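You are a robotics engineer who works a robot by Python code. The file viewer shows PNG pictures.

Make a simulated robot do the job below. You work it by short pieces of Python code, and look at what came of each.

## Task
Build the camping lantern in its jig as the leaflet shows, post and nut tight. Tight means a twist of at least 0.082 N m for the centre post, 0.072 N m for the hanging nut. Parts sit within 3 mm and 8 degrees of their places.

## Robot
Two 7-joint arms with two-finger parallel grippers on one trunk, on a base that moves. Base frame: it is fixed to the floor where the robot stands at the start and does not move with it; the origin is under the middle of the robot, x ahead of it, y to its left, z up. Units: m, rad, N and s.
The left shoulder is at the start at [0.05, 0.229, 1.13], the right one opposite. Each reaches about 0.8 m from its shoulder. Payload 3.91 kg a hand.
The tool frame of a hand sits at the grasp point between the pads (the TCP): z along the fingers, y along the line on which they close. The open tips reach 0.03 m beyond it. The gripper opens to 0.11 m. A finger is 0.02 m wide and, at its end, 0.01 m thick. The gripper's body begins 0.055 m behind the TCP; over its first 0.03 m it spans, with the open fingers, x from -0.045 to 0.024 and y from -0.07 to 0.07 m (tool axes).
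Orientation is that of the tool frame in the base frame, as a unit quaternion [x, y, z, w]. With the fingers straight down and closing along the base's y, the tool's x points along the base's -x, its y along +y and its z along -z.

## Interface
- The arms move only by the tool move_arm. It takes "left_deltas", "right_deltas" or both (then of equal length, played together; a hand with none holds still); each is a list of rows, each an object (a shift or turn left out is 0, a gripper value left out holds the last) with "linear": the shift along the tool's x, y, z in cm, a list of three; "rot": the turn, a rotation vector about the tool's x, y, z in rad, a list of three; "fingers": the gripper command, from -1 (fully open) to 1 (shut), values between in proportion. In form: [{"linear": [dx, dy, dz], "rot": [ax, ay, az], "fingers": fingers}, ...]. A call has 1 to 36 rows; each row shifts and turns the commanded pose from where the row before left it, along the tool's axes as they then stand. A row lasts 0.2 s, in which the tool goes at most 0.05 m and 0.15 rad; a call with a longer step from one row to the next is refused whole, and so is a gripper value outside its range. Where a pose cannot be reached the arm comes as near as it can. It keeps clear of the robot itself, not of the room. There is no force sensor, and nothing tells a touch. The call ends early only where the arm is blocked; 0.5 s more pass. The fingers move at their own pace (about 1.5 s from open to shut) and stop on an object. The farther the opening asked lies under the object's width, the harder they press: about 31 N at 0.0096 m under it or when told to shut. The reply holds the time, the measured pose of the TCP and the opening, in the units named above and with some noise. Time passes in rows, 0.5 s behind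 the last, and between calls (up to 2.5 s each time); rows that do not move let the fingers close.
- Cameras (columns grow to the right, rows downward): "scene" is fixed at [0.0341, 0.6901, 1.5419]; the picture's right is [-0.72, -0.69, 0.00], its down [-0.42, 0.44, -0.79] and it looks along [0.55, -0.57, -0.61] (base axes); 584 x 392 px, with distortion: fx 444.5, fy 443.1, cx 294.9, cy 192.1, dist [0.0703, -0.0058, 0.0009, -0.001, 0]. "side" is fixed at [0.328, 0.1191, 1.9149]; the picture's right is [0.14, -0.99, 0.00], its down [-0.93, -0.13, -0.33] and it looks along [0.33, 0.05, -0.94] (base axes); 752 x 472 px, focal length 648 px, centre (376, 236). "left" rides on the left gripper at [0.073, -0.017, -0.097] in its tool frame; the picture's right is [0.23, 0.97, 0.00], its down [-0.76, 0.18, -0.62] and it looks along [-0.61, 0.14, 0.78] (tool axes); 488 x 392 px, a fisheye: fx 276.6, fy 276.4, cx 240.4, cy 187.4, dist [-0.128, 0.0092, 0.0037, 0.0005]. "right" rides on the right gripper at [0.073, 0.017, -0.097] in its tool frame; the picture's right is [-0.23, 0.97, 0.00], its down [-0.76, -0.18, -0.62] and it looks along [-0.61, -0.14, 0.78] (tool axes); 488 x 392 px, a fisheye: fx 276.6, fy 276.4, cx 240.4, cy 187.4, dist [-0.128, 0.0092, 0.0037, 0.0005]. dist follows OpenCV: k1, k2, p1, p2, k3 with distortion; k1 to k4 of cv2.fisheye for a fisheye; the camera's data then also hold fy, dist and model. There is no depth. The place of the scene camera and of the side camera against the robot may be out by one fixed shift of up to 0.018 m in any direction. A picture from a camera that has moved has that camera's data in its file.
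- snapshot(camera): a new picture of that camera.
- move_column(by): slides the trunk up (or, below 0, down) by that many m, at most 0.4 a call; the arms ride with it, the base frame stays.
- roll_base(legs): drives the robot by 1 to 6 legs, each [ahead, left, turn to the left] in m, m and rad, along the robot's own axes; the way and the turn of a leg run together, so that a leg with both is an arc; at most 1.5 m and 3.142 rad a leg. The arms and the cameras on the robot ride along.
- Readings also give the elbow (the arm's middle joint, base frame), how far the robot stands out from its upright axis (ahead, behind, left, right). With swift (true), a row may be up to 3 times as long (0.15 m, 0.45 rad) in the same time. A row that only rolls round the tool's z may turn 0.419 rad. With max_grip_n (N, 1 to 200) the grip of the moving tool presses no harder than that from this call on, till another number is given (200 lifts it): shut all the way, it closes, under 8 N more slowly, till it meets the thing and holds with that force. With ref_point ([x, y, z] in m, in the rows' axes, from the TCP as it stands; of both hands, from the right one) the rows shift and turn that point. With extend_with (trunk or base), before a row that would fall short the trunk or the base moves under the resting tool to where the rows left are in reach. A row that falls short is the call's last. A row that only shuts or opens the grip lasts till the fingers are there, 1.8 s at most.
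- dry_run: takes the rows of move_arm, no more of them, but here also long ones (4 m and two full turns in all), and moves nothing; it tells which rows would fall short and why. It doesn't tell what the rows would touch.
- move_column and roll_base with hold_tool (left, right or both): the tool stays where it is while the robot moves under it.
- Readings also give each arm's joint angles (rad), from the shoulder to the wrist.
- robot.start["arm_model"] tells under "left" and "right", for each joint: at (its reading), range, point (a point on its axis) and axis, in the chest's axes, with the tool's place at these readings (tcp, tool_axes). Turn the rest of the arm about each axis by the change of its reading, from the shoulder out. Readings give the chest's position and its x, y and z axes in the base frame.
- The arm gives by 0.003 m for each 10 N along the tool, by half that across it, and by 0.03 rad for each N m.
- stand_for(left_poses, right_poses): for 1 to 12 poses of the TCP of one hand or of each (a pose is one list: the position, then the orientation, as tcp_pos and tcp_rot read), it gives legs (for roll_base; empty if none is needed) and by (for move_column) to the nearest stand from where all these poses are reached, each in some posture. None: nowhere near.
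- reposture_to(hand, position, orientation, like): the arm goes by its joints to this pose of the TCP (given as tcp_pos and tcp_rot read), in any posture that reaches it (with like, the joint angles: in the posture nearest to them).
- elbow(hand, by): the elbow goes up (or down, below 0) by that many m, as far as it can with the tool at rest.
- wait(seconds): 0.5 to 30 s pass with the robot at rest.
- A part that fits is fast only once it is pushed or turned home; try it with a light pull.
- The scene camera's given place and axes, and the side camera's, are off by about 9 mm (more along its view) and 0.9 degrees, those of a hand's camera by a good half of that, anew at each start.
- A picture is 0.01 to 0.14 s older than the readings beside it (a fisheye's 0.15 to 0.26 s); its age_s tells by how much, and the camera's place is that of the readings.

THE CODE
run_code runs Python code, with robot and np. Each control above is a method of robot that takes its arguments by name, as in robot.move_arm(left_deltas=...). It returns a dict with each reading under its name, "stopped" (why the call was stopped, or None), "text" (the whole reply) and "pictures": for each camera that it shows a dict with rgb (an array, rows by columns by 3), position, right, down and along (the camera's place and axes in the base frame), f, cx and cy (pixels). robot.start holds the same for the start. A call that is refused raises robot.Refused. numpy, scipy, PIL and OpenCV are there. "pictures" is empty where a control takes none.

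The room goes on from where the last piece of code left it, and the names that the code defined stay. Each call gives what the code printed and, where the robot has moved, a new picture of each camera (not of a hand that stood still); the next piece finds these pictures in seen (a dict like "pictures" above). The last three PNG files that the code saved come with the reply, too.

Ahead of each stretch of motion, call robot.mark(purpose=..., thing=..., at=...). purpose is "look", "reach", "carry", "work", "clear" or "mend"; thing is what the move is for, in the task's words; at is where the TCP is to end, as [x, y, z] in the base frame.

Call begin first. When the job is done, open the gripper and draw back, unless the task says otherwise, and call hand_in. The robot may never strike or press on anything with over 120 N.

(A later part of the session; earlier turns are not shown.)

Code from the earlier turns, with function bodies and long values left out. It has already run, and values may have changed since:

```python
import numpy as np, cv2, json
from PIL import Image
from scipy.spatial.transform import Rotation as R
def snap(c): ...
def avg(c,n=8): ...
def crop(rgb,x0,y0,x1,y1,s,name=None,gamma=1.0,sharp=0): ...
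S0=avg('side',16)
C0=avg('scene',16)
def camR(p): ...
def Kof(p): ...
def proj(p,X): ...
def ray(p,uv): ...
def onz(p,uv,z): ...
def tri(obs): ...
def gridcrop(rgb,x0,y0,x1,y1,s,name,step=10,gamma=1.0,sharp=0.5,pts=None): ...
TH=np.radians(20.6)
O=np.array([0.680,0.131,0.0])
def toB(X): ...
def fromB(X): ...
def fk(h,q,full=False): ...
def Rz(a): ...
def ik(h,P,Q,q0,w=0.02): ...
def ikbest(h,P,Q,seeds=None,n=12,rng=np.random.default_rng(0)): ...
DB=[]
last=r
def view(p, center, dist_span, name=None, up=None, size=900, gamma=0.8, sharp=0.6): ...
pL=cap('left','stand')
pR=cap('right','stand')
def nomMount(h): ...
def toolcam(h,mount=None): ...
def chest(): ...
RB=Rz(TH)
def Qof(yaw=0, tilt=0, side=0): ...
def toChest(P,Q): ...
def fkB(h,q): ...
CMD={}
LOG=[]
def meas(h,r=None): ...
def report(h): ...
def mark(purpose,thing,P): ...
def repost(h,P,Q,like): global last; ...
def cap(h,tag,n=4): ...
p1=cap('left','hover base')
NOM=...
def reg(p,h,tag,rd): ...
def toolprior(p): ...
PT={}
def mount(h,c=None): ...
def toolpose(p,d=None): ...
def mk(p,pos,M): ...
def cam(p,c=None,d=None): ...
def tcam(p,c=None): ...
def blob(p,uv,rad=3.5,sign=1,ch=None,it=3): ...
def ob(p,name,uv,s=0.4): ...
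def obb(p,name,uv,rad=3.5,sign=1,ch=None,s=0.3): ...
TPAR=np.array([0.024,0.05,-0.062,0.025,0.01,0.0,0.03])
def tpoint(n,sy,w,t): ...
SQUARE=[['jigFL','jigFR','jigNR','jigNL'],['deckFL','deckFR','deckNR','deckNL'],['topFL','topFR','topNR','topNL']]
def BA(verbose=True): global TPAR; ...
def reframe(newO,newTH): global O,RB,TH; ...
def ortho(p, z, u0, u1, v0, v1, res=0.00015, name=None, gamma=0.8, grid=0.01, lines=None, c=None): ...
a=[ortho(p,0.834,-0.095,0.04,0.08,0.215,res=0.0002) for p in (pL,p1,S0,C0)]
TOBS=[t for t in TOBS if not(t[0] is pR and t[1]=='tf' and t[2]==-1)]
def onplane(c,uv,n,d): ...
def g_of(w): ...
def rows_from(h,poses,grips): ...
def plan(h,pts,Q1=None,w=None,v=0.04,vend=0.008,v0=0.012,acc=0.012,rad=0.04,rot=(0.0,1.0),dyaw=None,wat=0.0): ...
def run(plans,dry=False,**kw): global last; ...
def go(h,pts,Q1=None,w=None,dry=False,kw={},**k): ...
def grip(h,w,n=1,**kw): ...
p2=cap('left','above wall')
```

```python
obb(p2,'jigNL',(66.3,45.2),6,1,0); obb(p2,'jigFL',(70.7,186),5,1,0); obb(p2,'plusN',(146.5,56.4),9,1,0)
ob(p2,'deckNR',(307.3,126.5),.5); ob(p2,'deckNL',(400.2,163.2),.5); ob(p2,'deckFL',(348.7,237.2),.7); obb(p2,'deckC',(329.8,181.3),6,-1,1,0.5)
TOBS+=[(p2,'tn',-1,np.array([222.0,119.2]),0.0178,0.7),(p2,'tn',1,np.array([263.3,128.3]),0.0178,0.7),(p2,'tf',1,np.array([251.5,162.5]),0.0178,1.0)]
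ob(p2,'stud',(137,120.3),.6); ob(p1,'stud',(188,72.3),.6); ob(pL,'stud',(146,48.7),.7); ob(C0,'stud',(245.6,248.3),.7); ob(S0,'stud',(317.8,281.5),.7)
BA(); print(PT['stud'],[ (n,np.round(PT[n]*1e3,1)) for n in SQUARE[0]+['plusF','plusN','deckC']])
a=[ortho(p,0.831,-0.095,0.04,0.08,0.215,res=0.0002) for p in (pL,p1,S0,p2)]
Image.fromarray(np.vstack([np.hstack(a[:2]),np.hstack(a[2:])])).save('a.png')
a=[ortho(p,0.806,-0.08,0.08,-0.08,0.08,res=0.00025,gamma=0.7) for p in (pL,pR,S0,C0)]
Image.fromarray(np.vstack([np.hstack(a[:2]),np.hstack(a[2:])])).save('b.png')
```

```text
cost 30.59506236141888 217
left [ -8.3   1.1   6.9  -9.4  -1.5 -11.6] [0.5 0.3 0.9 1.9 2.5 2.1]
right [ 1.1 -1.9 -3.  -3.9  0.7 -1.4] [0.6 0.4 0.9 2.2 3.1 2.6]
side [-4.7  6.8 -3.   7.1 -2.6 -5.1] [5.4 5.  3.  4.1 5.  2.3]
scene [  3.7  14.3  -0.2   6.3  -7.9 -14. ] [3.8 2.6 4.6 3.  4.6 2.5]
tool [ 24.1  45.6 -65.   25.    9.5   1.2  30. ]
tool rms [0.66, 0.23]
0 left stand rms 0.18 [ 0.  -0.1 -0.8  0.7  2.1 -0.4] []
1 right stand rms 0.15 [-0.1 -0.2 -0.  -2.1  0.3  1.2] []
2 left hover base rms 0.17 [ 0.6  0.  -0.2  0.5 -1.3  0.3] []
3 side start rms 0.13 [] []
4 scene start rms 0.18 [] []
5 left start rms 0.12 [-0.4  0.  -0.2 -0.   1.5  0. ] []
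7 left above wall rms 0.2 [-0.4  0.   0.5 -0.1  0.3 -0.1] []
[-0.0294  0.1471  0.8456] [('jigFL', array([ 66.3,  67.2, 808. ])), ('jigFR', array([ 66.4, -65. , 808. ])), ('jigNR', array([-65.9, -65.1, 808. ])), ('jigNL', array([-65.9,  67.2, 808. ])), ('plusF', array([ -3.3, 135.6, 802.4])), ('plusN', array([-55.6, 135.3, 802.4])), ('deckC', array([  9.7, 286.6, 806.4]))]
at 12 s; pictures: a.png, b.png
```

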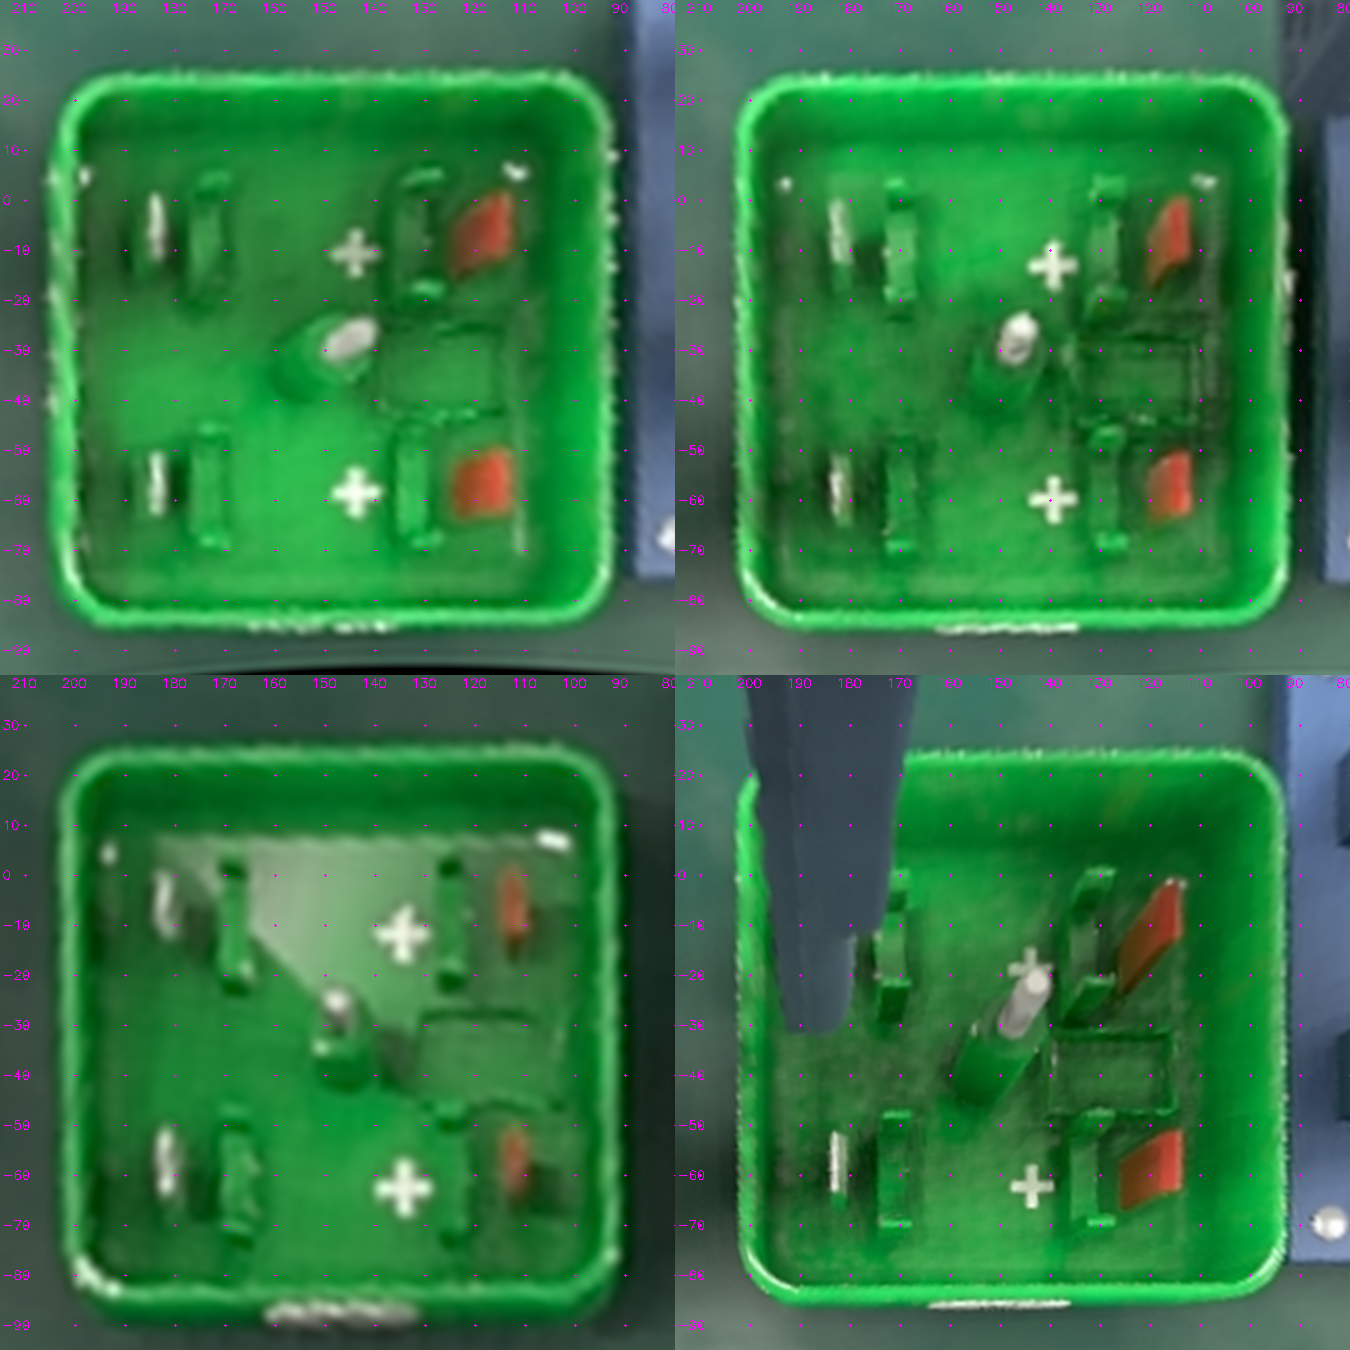

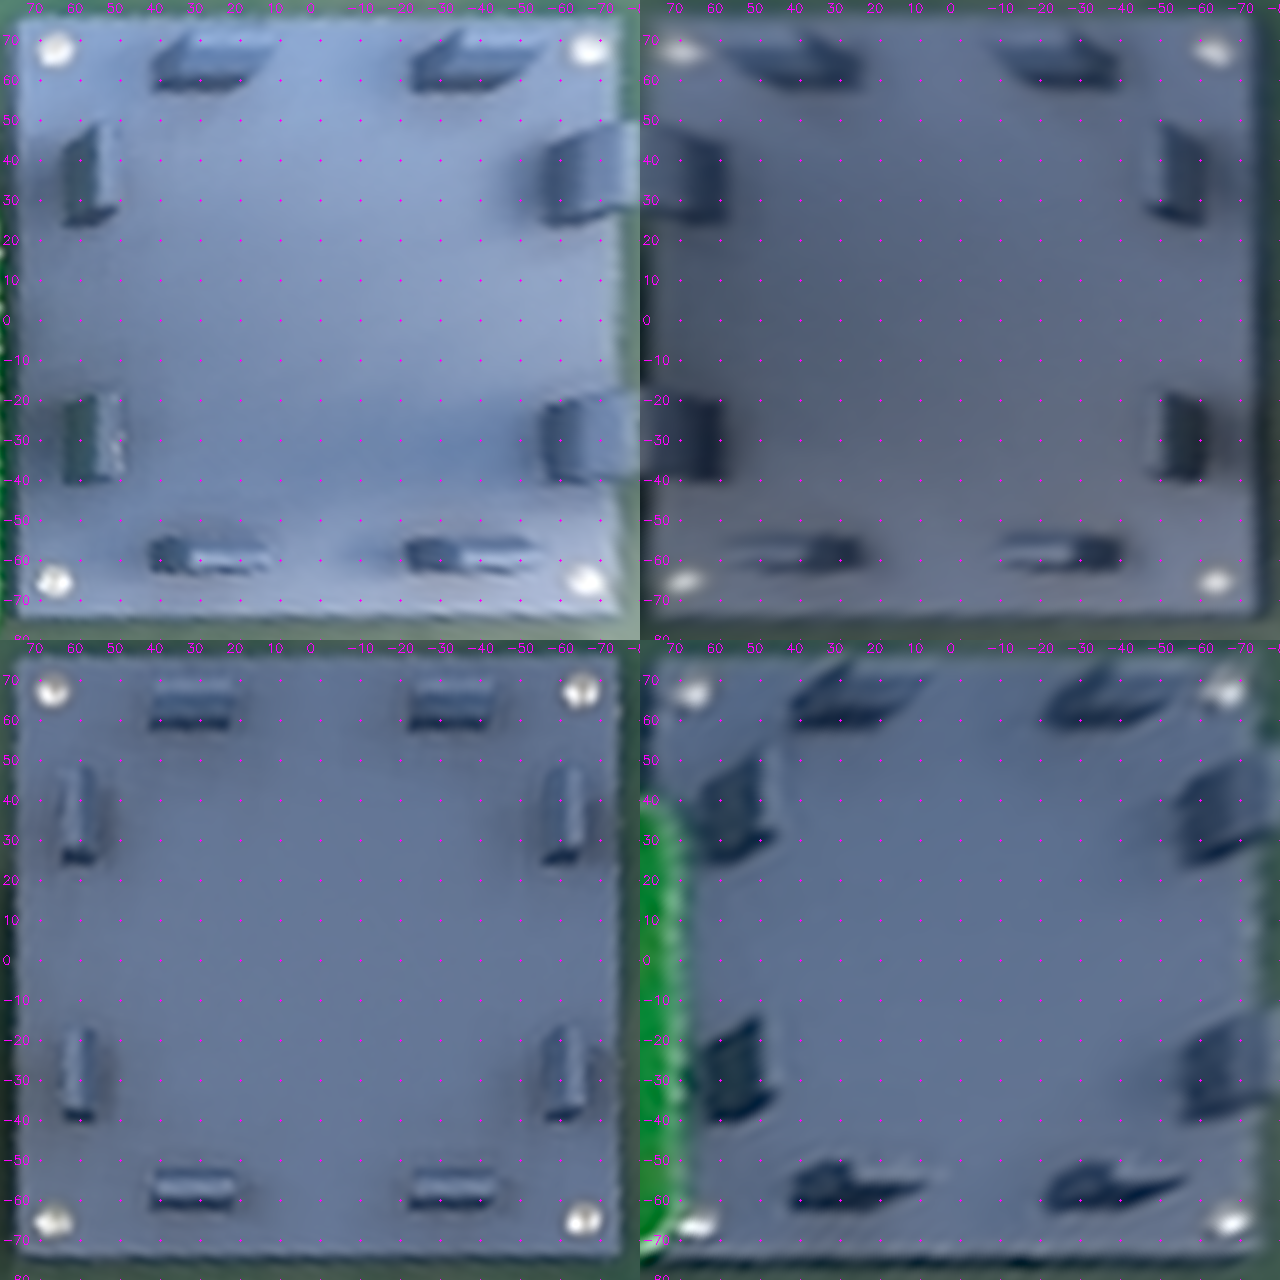

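```python
go('left',[[-0.0295,0.2010,0.842]],Qof(0.3),v=0.02)
grip('left',0)
p3=cap('left','base gripped')
mark('carry','lantern base tray',[0.0002,0.0548,0.848])
go('left',[[-0.0295,0.2010,0.882],[0.0002,0.0548,0.882],[0.0002,0.0548,0.868]],Qof(0),rad=0.015,v=0.035)
p4=cap('left','base over jig'); r4=cap('right','base over jig')
gridcrop(p4['rgb'],0,0,420,260,4,'a.png',step=20,gamma=0.8,pts=proj(cam(p4),[PT[n] for n in SQUARE[0]]))
gridcrop(p3['rgb'],0,0,420,260,4,'b.png',step=20,gamma=0.8,pts=proj(cam(p3),[PT[n] for n in PT]))
```

```text
left t 12.5 cmd [-0.0295  0.201   0.842 ] meas-cmd mm [-0.1 -0.2  0. ] rot mrad [ 0.  2. -0.] w 0.0178 q [1.499, 1.056, -1.881, 2.318, 1.286, -1.325, 1.3] stopped None
left t 13.3 cmd [-0.0295  0.201   0.842 ] meas-cmd mm [-0.2 -0.3 -0.2] rot mrad [ 0.  2. -0.] w 0.0023 q [1.499, 1.056, -1.881, 2.318, 1.285, -1.325, 1.3] stopped None
left t 15.3 cmd [0.0002 0.0548 0.868 ] meas-cmd mm [-0.9 -1.8 -0.2] rot mrad [0. 2. 5.] w 0.0023 q [1.52, 0.51, -1.756, 2.089, 1.428, -1.414, 1.593] stopped None
at 15 s; pictures: scene, left, side, a.png, b.png
```

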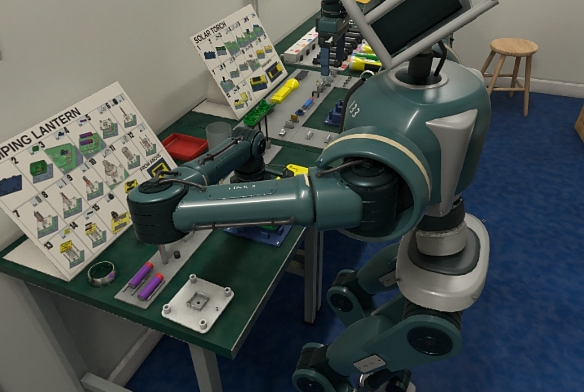

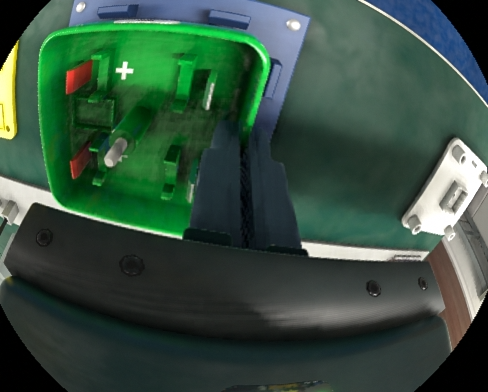

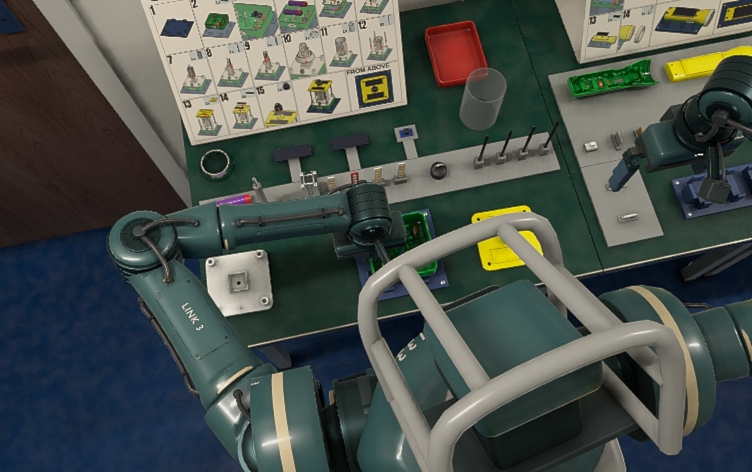

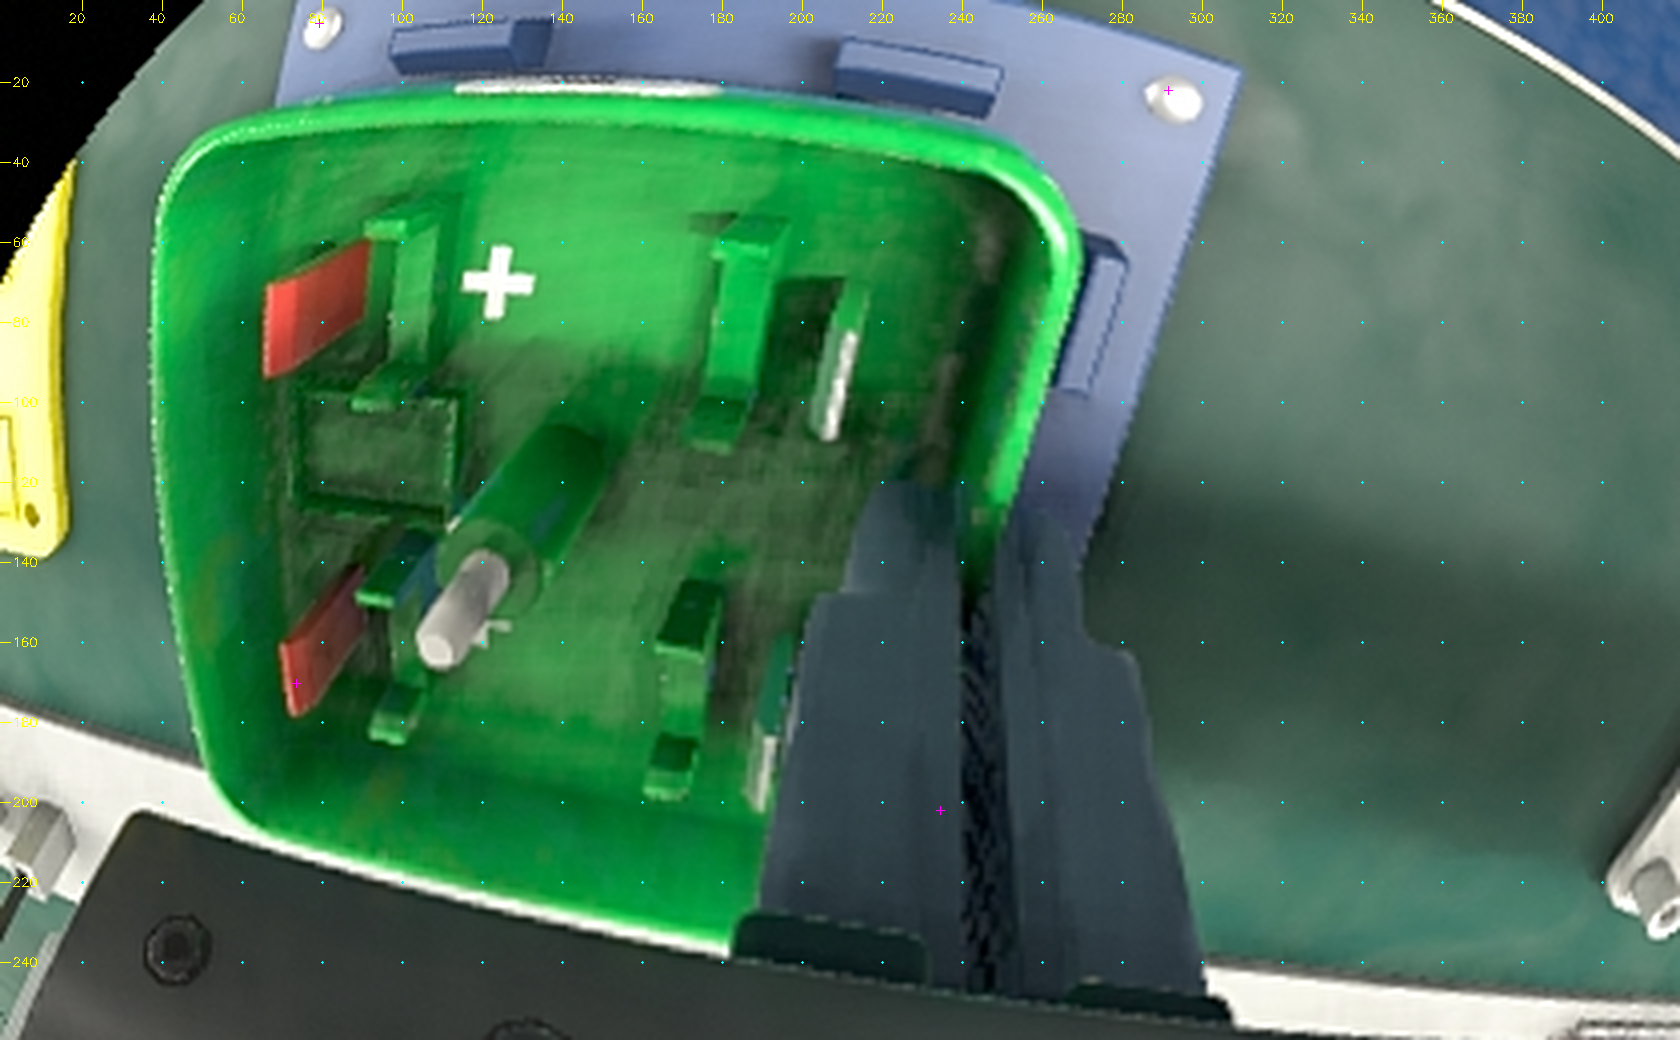

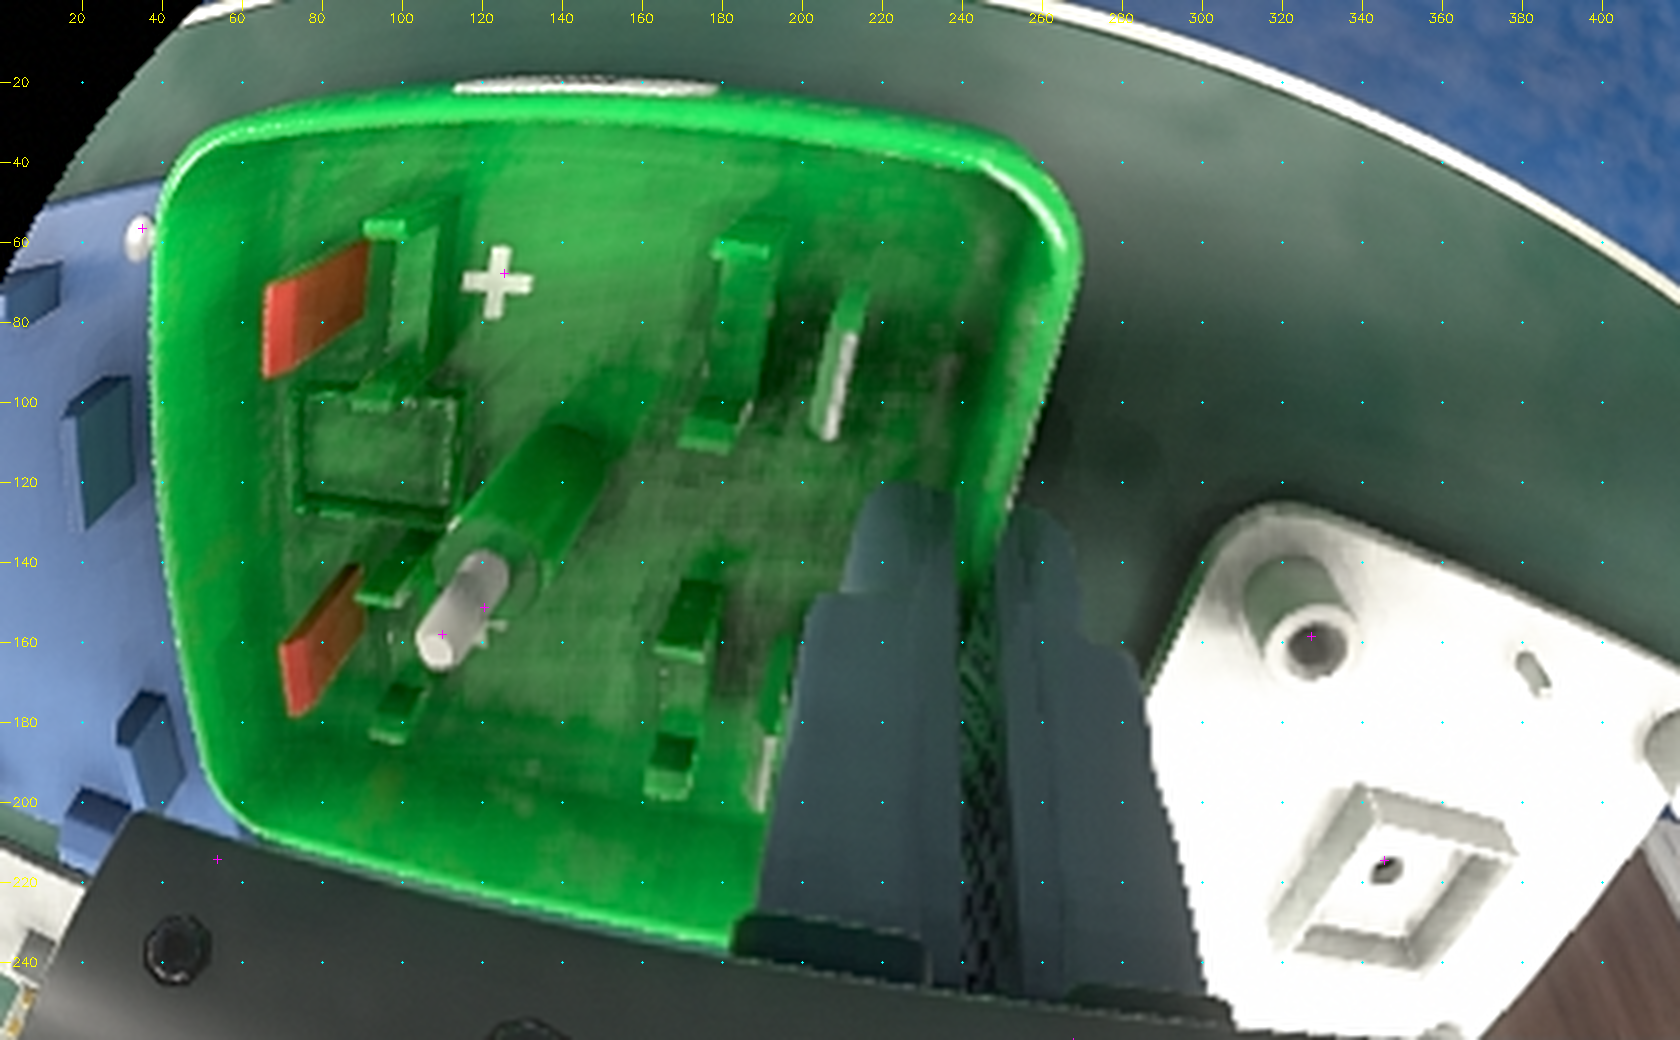

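```python
ob(p3,'jigNL',(34.6,58.8),.7); ob(p3,'deckNR',(327.6,160.8),.5); obb(p3,'deckC',(345.6,217),6,-1,1,0.5)
obb(p4,'jigNR',(79.8,6.0),6.0,1,0,0.5); obb(p4,'jigNL',(293,24.3),9,1,0,0.4); obb(p4,'topFL',(7.5,128),4,-1,1,0.6); ob(p4,'deckFR',(415.5,228.6),.8)
for k in ('jigNR','topNR','topNL','topFR','topFL','topC'):
    obb(r4,k,proj(cam(r4),PT[k])[0],3,1 if k[0]=='j' else -1,0 if k[0]=='j' else 1)
BA(); print([(n,np.round(PT[n]*1e3,1)) for n in SQUARE[0]+['plusF','plusN','stud','deckC']])
for p in DB:
    if p.get('cmd') is not None:
        P,Q=toolpose(p); print(p['id'],p['tag'],'fit-cmd',np.round((P-p['cmd'][0])*1e3,1),np.round(R.from_matrix(Q@p['cmd'][1].T).as_rotvec()*1e3,1),'tcp-fit',np.round((meas(p['hand'],p['rd'])[0]-P)*1e3,1),'cam-fit',np.round((toB(p['position'])-Q@NOM[p['hand']][0]-P)*1e3,1),'fk-fit',np.round((fkB(p['hand'],p['rd'][p['hand']+'_joint angles'])[0]-P)*1e3,1))
dz=toolpose(p4)[0][2]-toolpose(p3)[0][2]
for p,d in ((p3,0),(p4,dz)):
    print(onz(cam(p),blob(p,(124,70.2),11,1,0),PT['plusN'][2]+d)*1e3,onz(cam(p),(108.8,162),PT['stud'][2]+d)*1e3)
ortho(p4,0.830+dz,-0.075,0.075,-0.075,0.075,name='a.png')
```

```text
cost 35.858638906415514 243
left [ -8.1   1.1   7.   -9.5  -3.6 -12.6] [0.5 0.3 0.9 1.7 2.2 1.8]
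right [ 1.4 -2.  -2.9 -4.3 -1.1 -2. ] [0.6 0.3 0.9 1.8 2.5 2.2]
side [-5.3  8.  -4.3  6.4 -4.  -4.9] [5.4 4.8 2.7 3.9 5.  2. ]
scene [  3.8  13.5  -0.4   6.6  -8.5 -13.4] [3.7 2.4 4.6 3.  4.6 2.3]
tool [ 24.2  45.6 -65.   25.    9.5   1.2  30. ]
tool rms [0.66, 0.22]
0 left stand rms 0.18 [ 0.1  0.  -0.6  0.9  2.1 -0.5] []
1 right stand rms 0.16 [ 0.2  0.3  0.  -1.1  0.2  0.9] []
2 left hover base rms 0.16 [ 0.8  0.2  0.   0.7 -1.5  0.3] []
3 side start rms 0.13 [] []
4 scene start rms 0.2 [] []
5 left start rms 0.06 [-0.2  0.1 -0.2  0.3  1.1  0.1] []
7 left above wall rms 0.2 [0.  0.2 0.9 0.1 0.1 0.1] []
8 left base gripped rms 0.24 [-0.3 -0.1 -0.4 -0.2  0.2 -0.3] []
9 left base over jig rms 0.25 [-0.4 -0.5 -0.1 -0.4  0.1  0.4] []
10 right base over jig rms 0.05 [-0.   0.  -0.  -0.1  0.   0.2] []
[('jigFL', array([ 66.7,  67.8, 808.9])), ('jigFR', array([ 66.8, -64.2, 808.9])), ('jigNR', array([-65.2, -64.3, 808.9])), ('jigNL', array([-65.2,  67.8, 808.9])), ('plusF', array([ -2.9, 135.9, 803.3])), ('plusN', array([-55.1, 135.6, 803.3])), ('stud', array([-29. , 147.4, 846.3])), ('deckC', array([  9.9, 286.7, 807.7]))]
2 hover base fit-cmd [ 0.5  0.2 -0.1] [-0.3  0.3  2.1] tcp-fit [-1.2  0.2  0. ] cam-fit [-0.7 -0.6 -0.1] fk-fit [-0.6 -0.4 -7.1]
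7 above wall fit-cmd [ 0.2  0.6 -0.3] [-1.3  2.   0.9] tcp-fit [-0.1 -0.4 -1.2] cam-fit [ 0.3  0.2 -1.7] fk-fit [ 0.2 -0.3 -2.9]
8 base gripped fit-cmd [-0.1 -0.2 -0.7] [-0.3  0.7  0.6] tcp-fit [-0.  -0.1  0.5] cam-fit [ 0.6  0.3 -0.3] fk-fit [ 0.2  0.1 -2.7]
9 base over jig fit-cmd [-0.3 -1.7 -0.3] [0.6 1.2 5.8] tcp-fit [-0.6 -0.1  0.1] cam-fit [ 1.4 -0.3 -0.4] fk-fit [ 0.3  0.5 -1. ]
[[-55.1111 134.7721 803.2714]] [[-28.4622 146.6673 846.3206]]
[[-25.4824 -12.8472 829.7026]] [[  1.0466  -1.0335 872.7518]]
at 15 s; pictures: a.png
```

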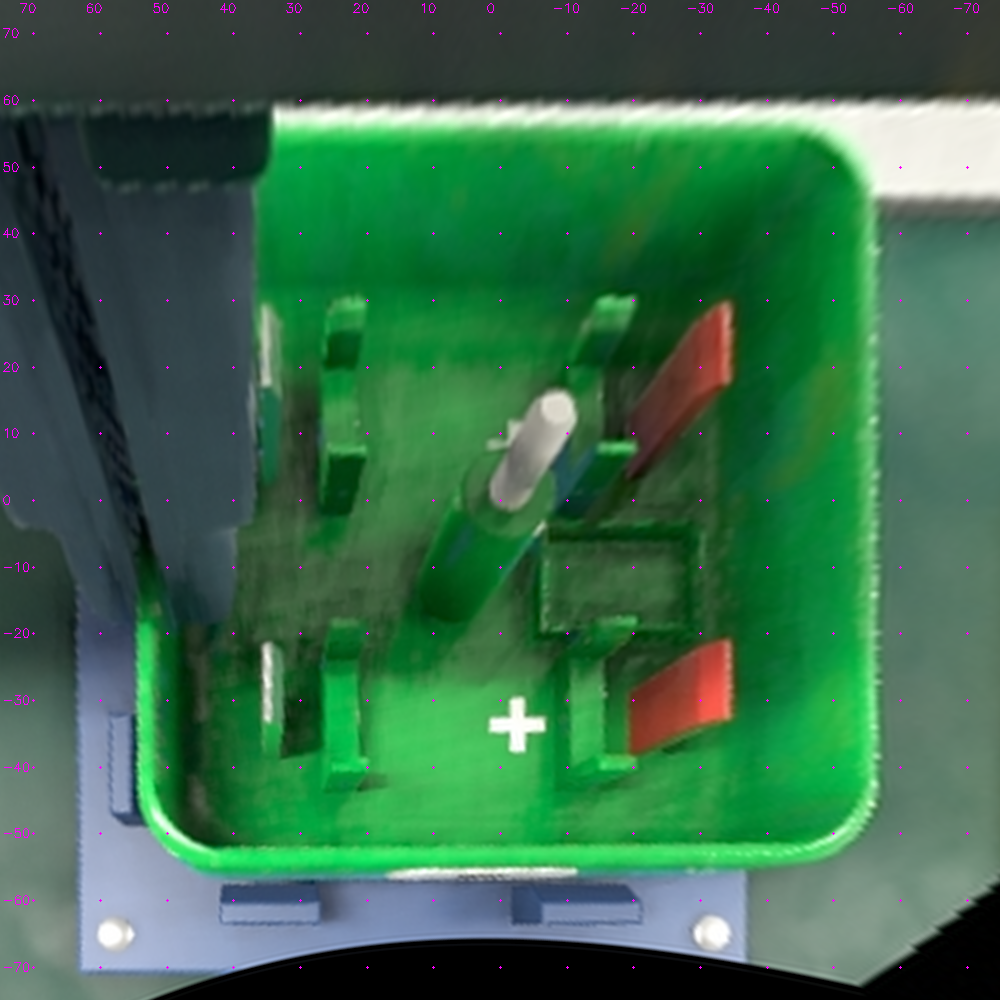

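```python
def rest(t=0.5):
    global last
    last=robot.wait(seconds=t)
rest(); report('left')
p5=cap('left','base over jig 2')
print(blob(p4,(293,24.3),9,1,0),blob(p5,(293,24.3),9,1,0),blob(p4,(79.8,6),6,1,0),blob(p5,(79.8,6),6,1,0))
print(last['text'])
```

```text
left t 15.8 cmd [0.0002 0.0548 0.868 ] meas-cmd mm [-1.1 -1.6 -0.3] rot mrad [0. 2. 5.] w 0.0023 q [1.52, 0.51, -1.756, 2.089, 1.428, -1.414, 1.593] stopped None
[293.7017  24.4835] [293.0092  24.6446] [79.7944  6.8573] [78.7205  7.525 ]
time: 15.8
left_tcp_pos: [0.6542, 0.1914, 0.8677]
left_tcp_rot: [-0.176, 0.984, 0.0, -0.001]
left_width: 0.0023
left_joint angles: [1.52, 0.51, -1.756, 2.089, 1.428, -1.414, 1.593]
left_elbow: [0.5411, 0.4638, 1.1088]
right_tcp_pos: [0.7483, -0.2018, 1.1097]
right_tcp_rot: [-0.176, 0.984, 0.0, 0.0]
right_width: 0.11
right_joint angles: [0.047, 1.911, 0.44, 2.185, -1.005, 1.742, -2.409]
right_elbow: [0.5985, -0.4537, 1.2373]
trunk travel left (down, up): [-0.346, 0.157]
robot x, y, heading: [0.3597, 0.0097, 0.355]
stands out: [0.395, 0.295, 0.424, 0.59]
chest position: [0.3579, 0.0094, 1.125]
chest axes: [[0.9371, 0.349, -0.0001], [-0.349, 0.9371, 0.0], [0.0001, 0.0, 1.0]]
at 16 s; pictures: scene, side
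```

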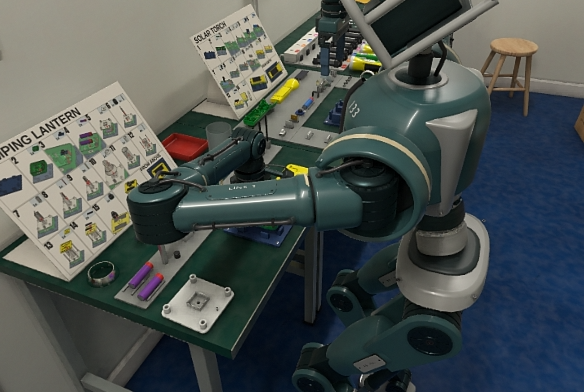

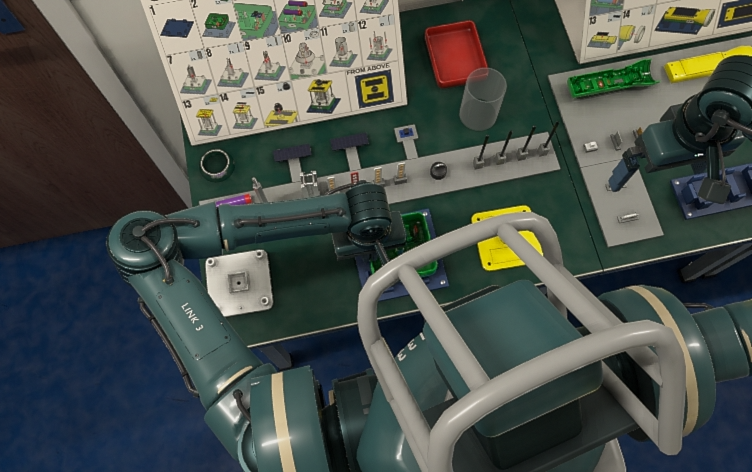

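```python
go('left',[[0.0003,0.0570,0.862],[0.0003,0.0570,0.8472]],Qof(-0.2),v=0.006,v0=0.004,vend=0.003,rad=0.002,rot=(0,0.3))
rest()
p6=cap('left','base down')
obb(p6,'jigNR',proj(cam(p6),PT['jigNR'])[0],6.5,1,0,0.5); obb(p6,'jigNL',proj(cam(p6),PT['jigNL'])[0],10,1,0,0.4)
gridcrop(p6['rgb'],0,0,420,260,4,'a.png',step=20,gamma=0.8,pts=proj(cam(p6),[PT[n] for n in SQUARE[0]]))
print(blob(p3,(124,70.2),11,1,0),blob(p6,(124,70.2),11,1,0))
```

```text
left t 16.9 cmd [0.0003 0.057  0.8472] meas-cmd mm [ 0.4 -1.   2.2] rot mrad [0. 0. 2.] w 0.0023 q [1.485, 0.513, -1.782, 2.073, 1.381, -1.388, 1.576] stopped None
[124.0414  69.8384] [123.8365  70.3118]
at 17 s; pictures: scene, left, side, a.png
```

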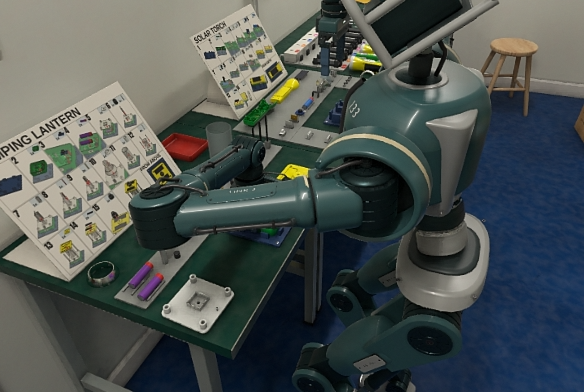

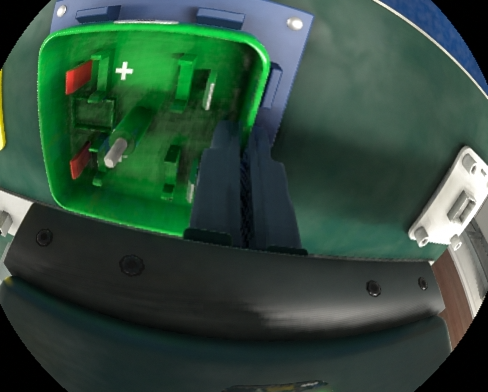

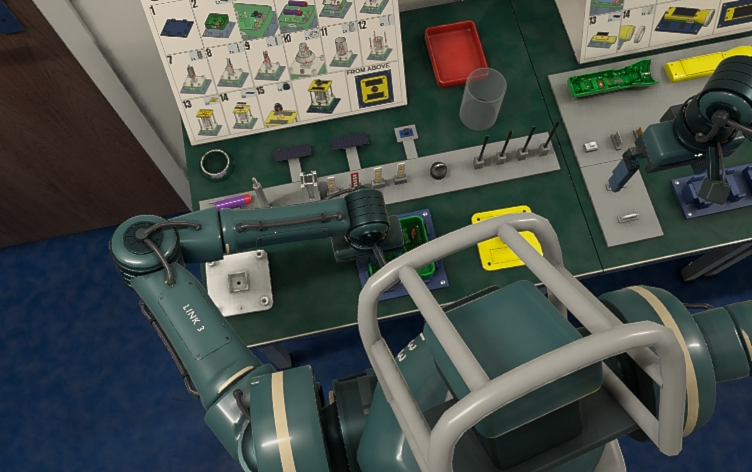

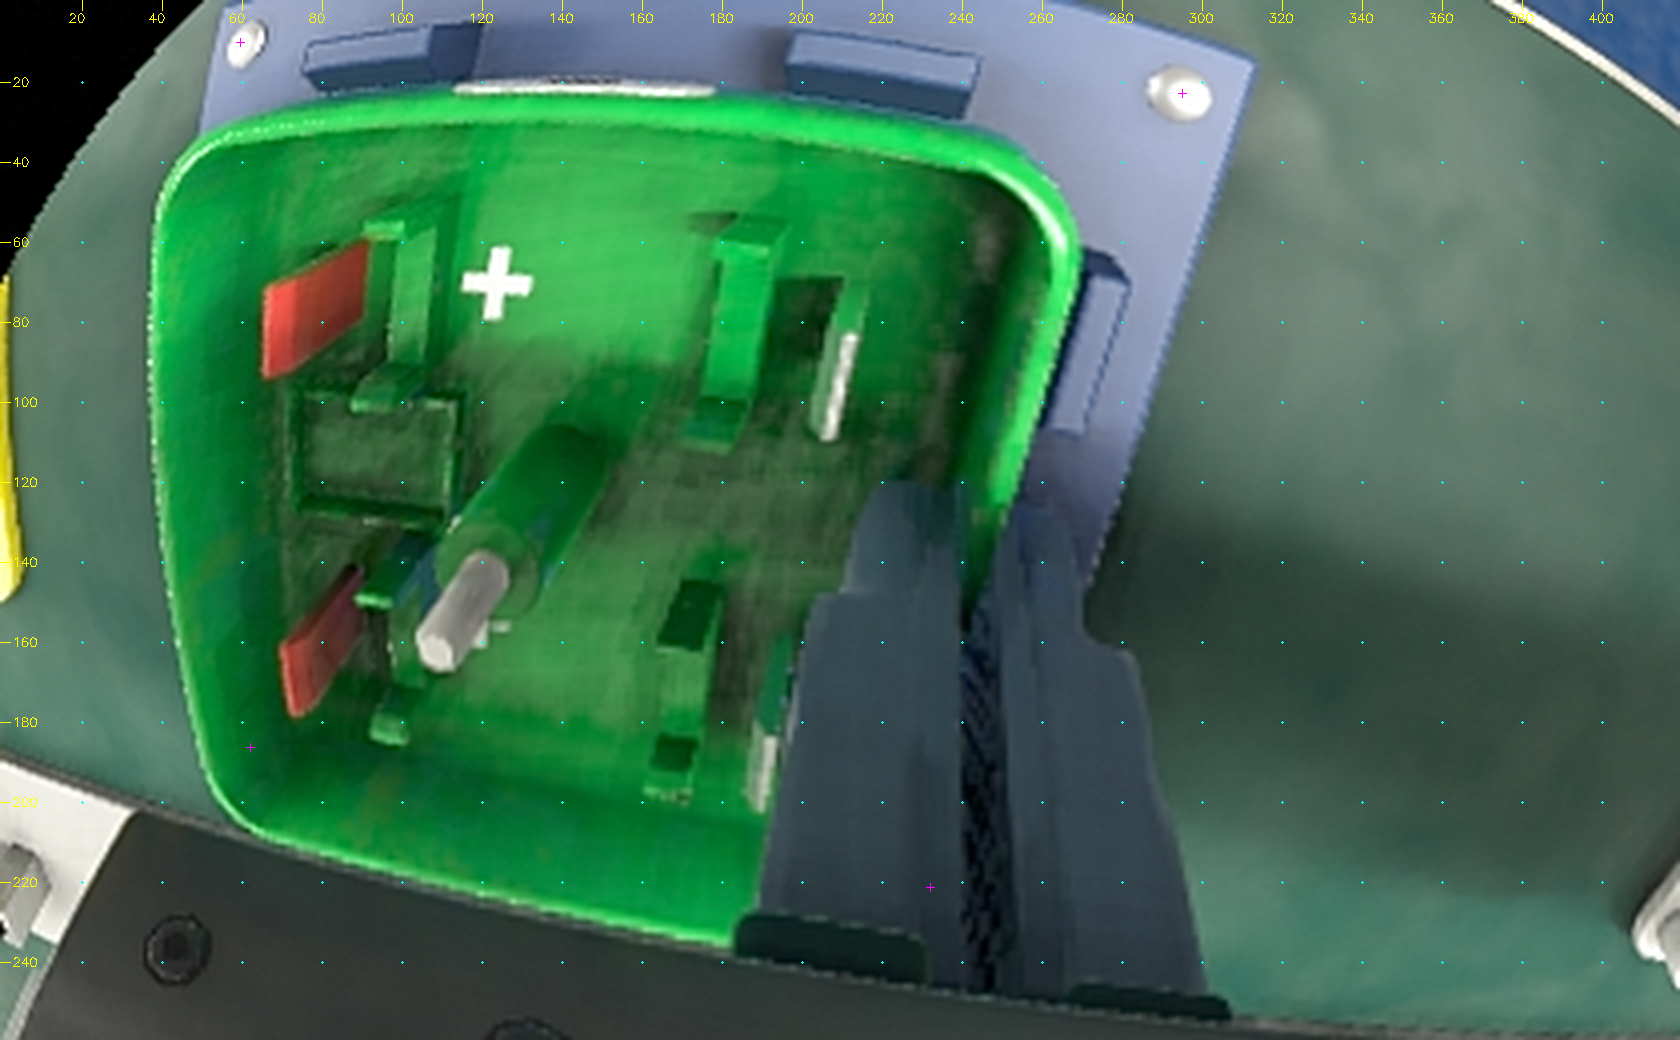

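```python
a=[ortho(p,0.8115,0.10,0.20,0.17,0.35,res=0.0002) for p in (pL,p1,S0,C0)]
Image.fromarray(np.vstack([np.hstack(a[:2]),np.hstack(a[2:])])).save('a.png')
a=[ortho(p,0.805,0.21,0.27,-0.11,-0.03,res=0.0001) for p in (S0,C0)]
Image.fromarray(np.hstack(a)).save('b.png')
a=[ortho(p,z,-0.075,0.015,0.10,0.19,res=0.00015) for z in (0.806,0.823) for p in (p2,p3)]
Image.fromarray(np.vstack([np.hstack(a[:2]),np.hstack(a[2:])])).save('c.png')
```

```text
at 17 s; pictures: a.png, b.png, c.png
```

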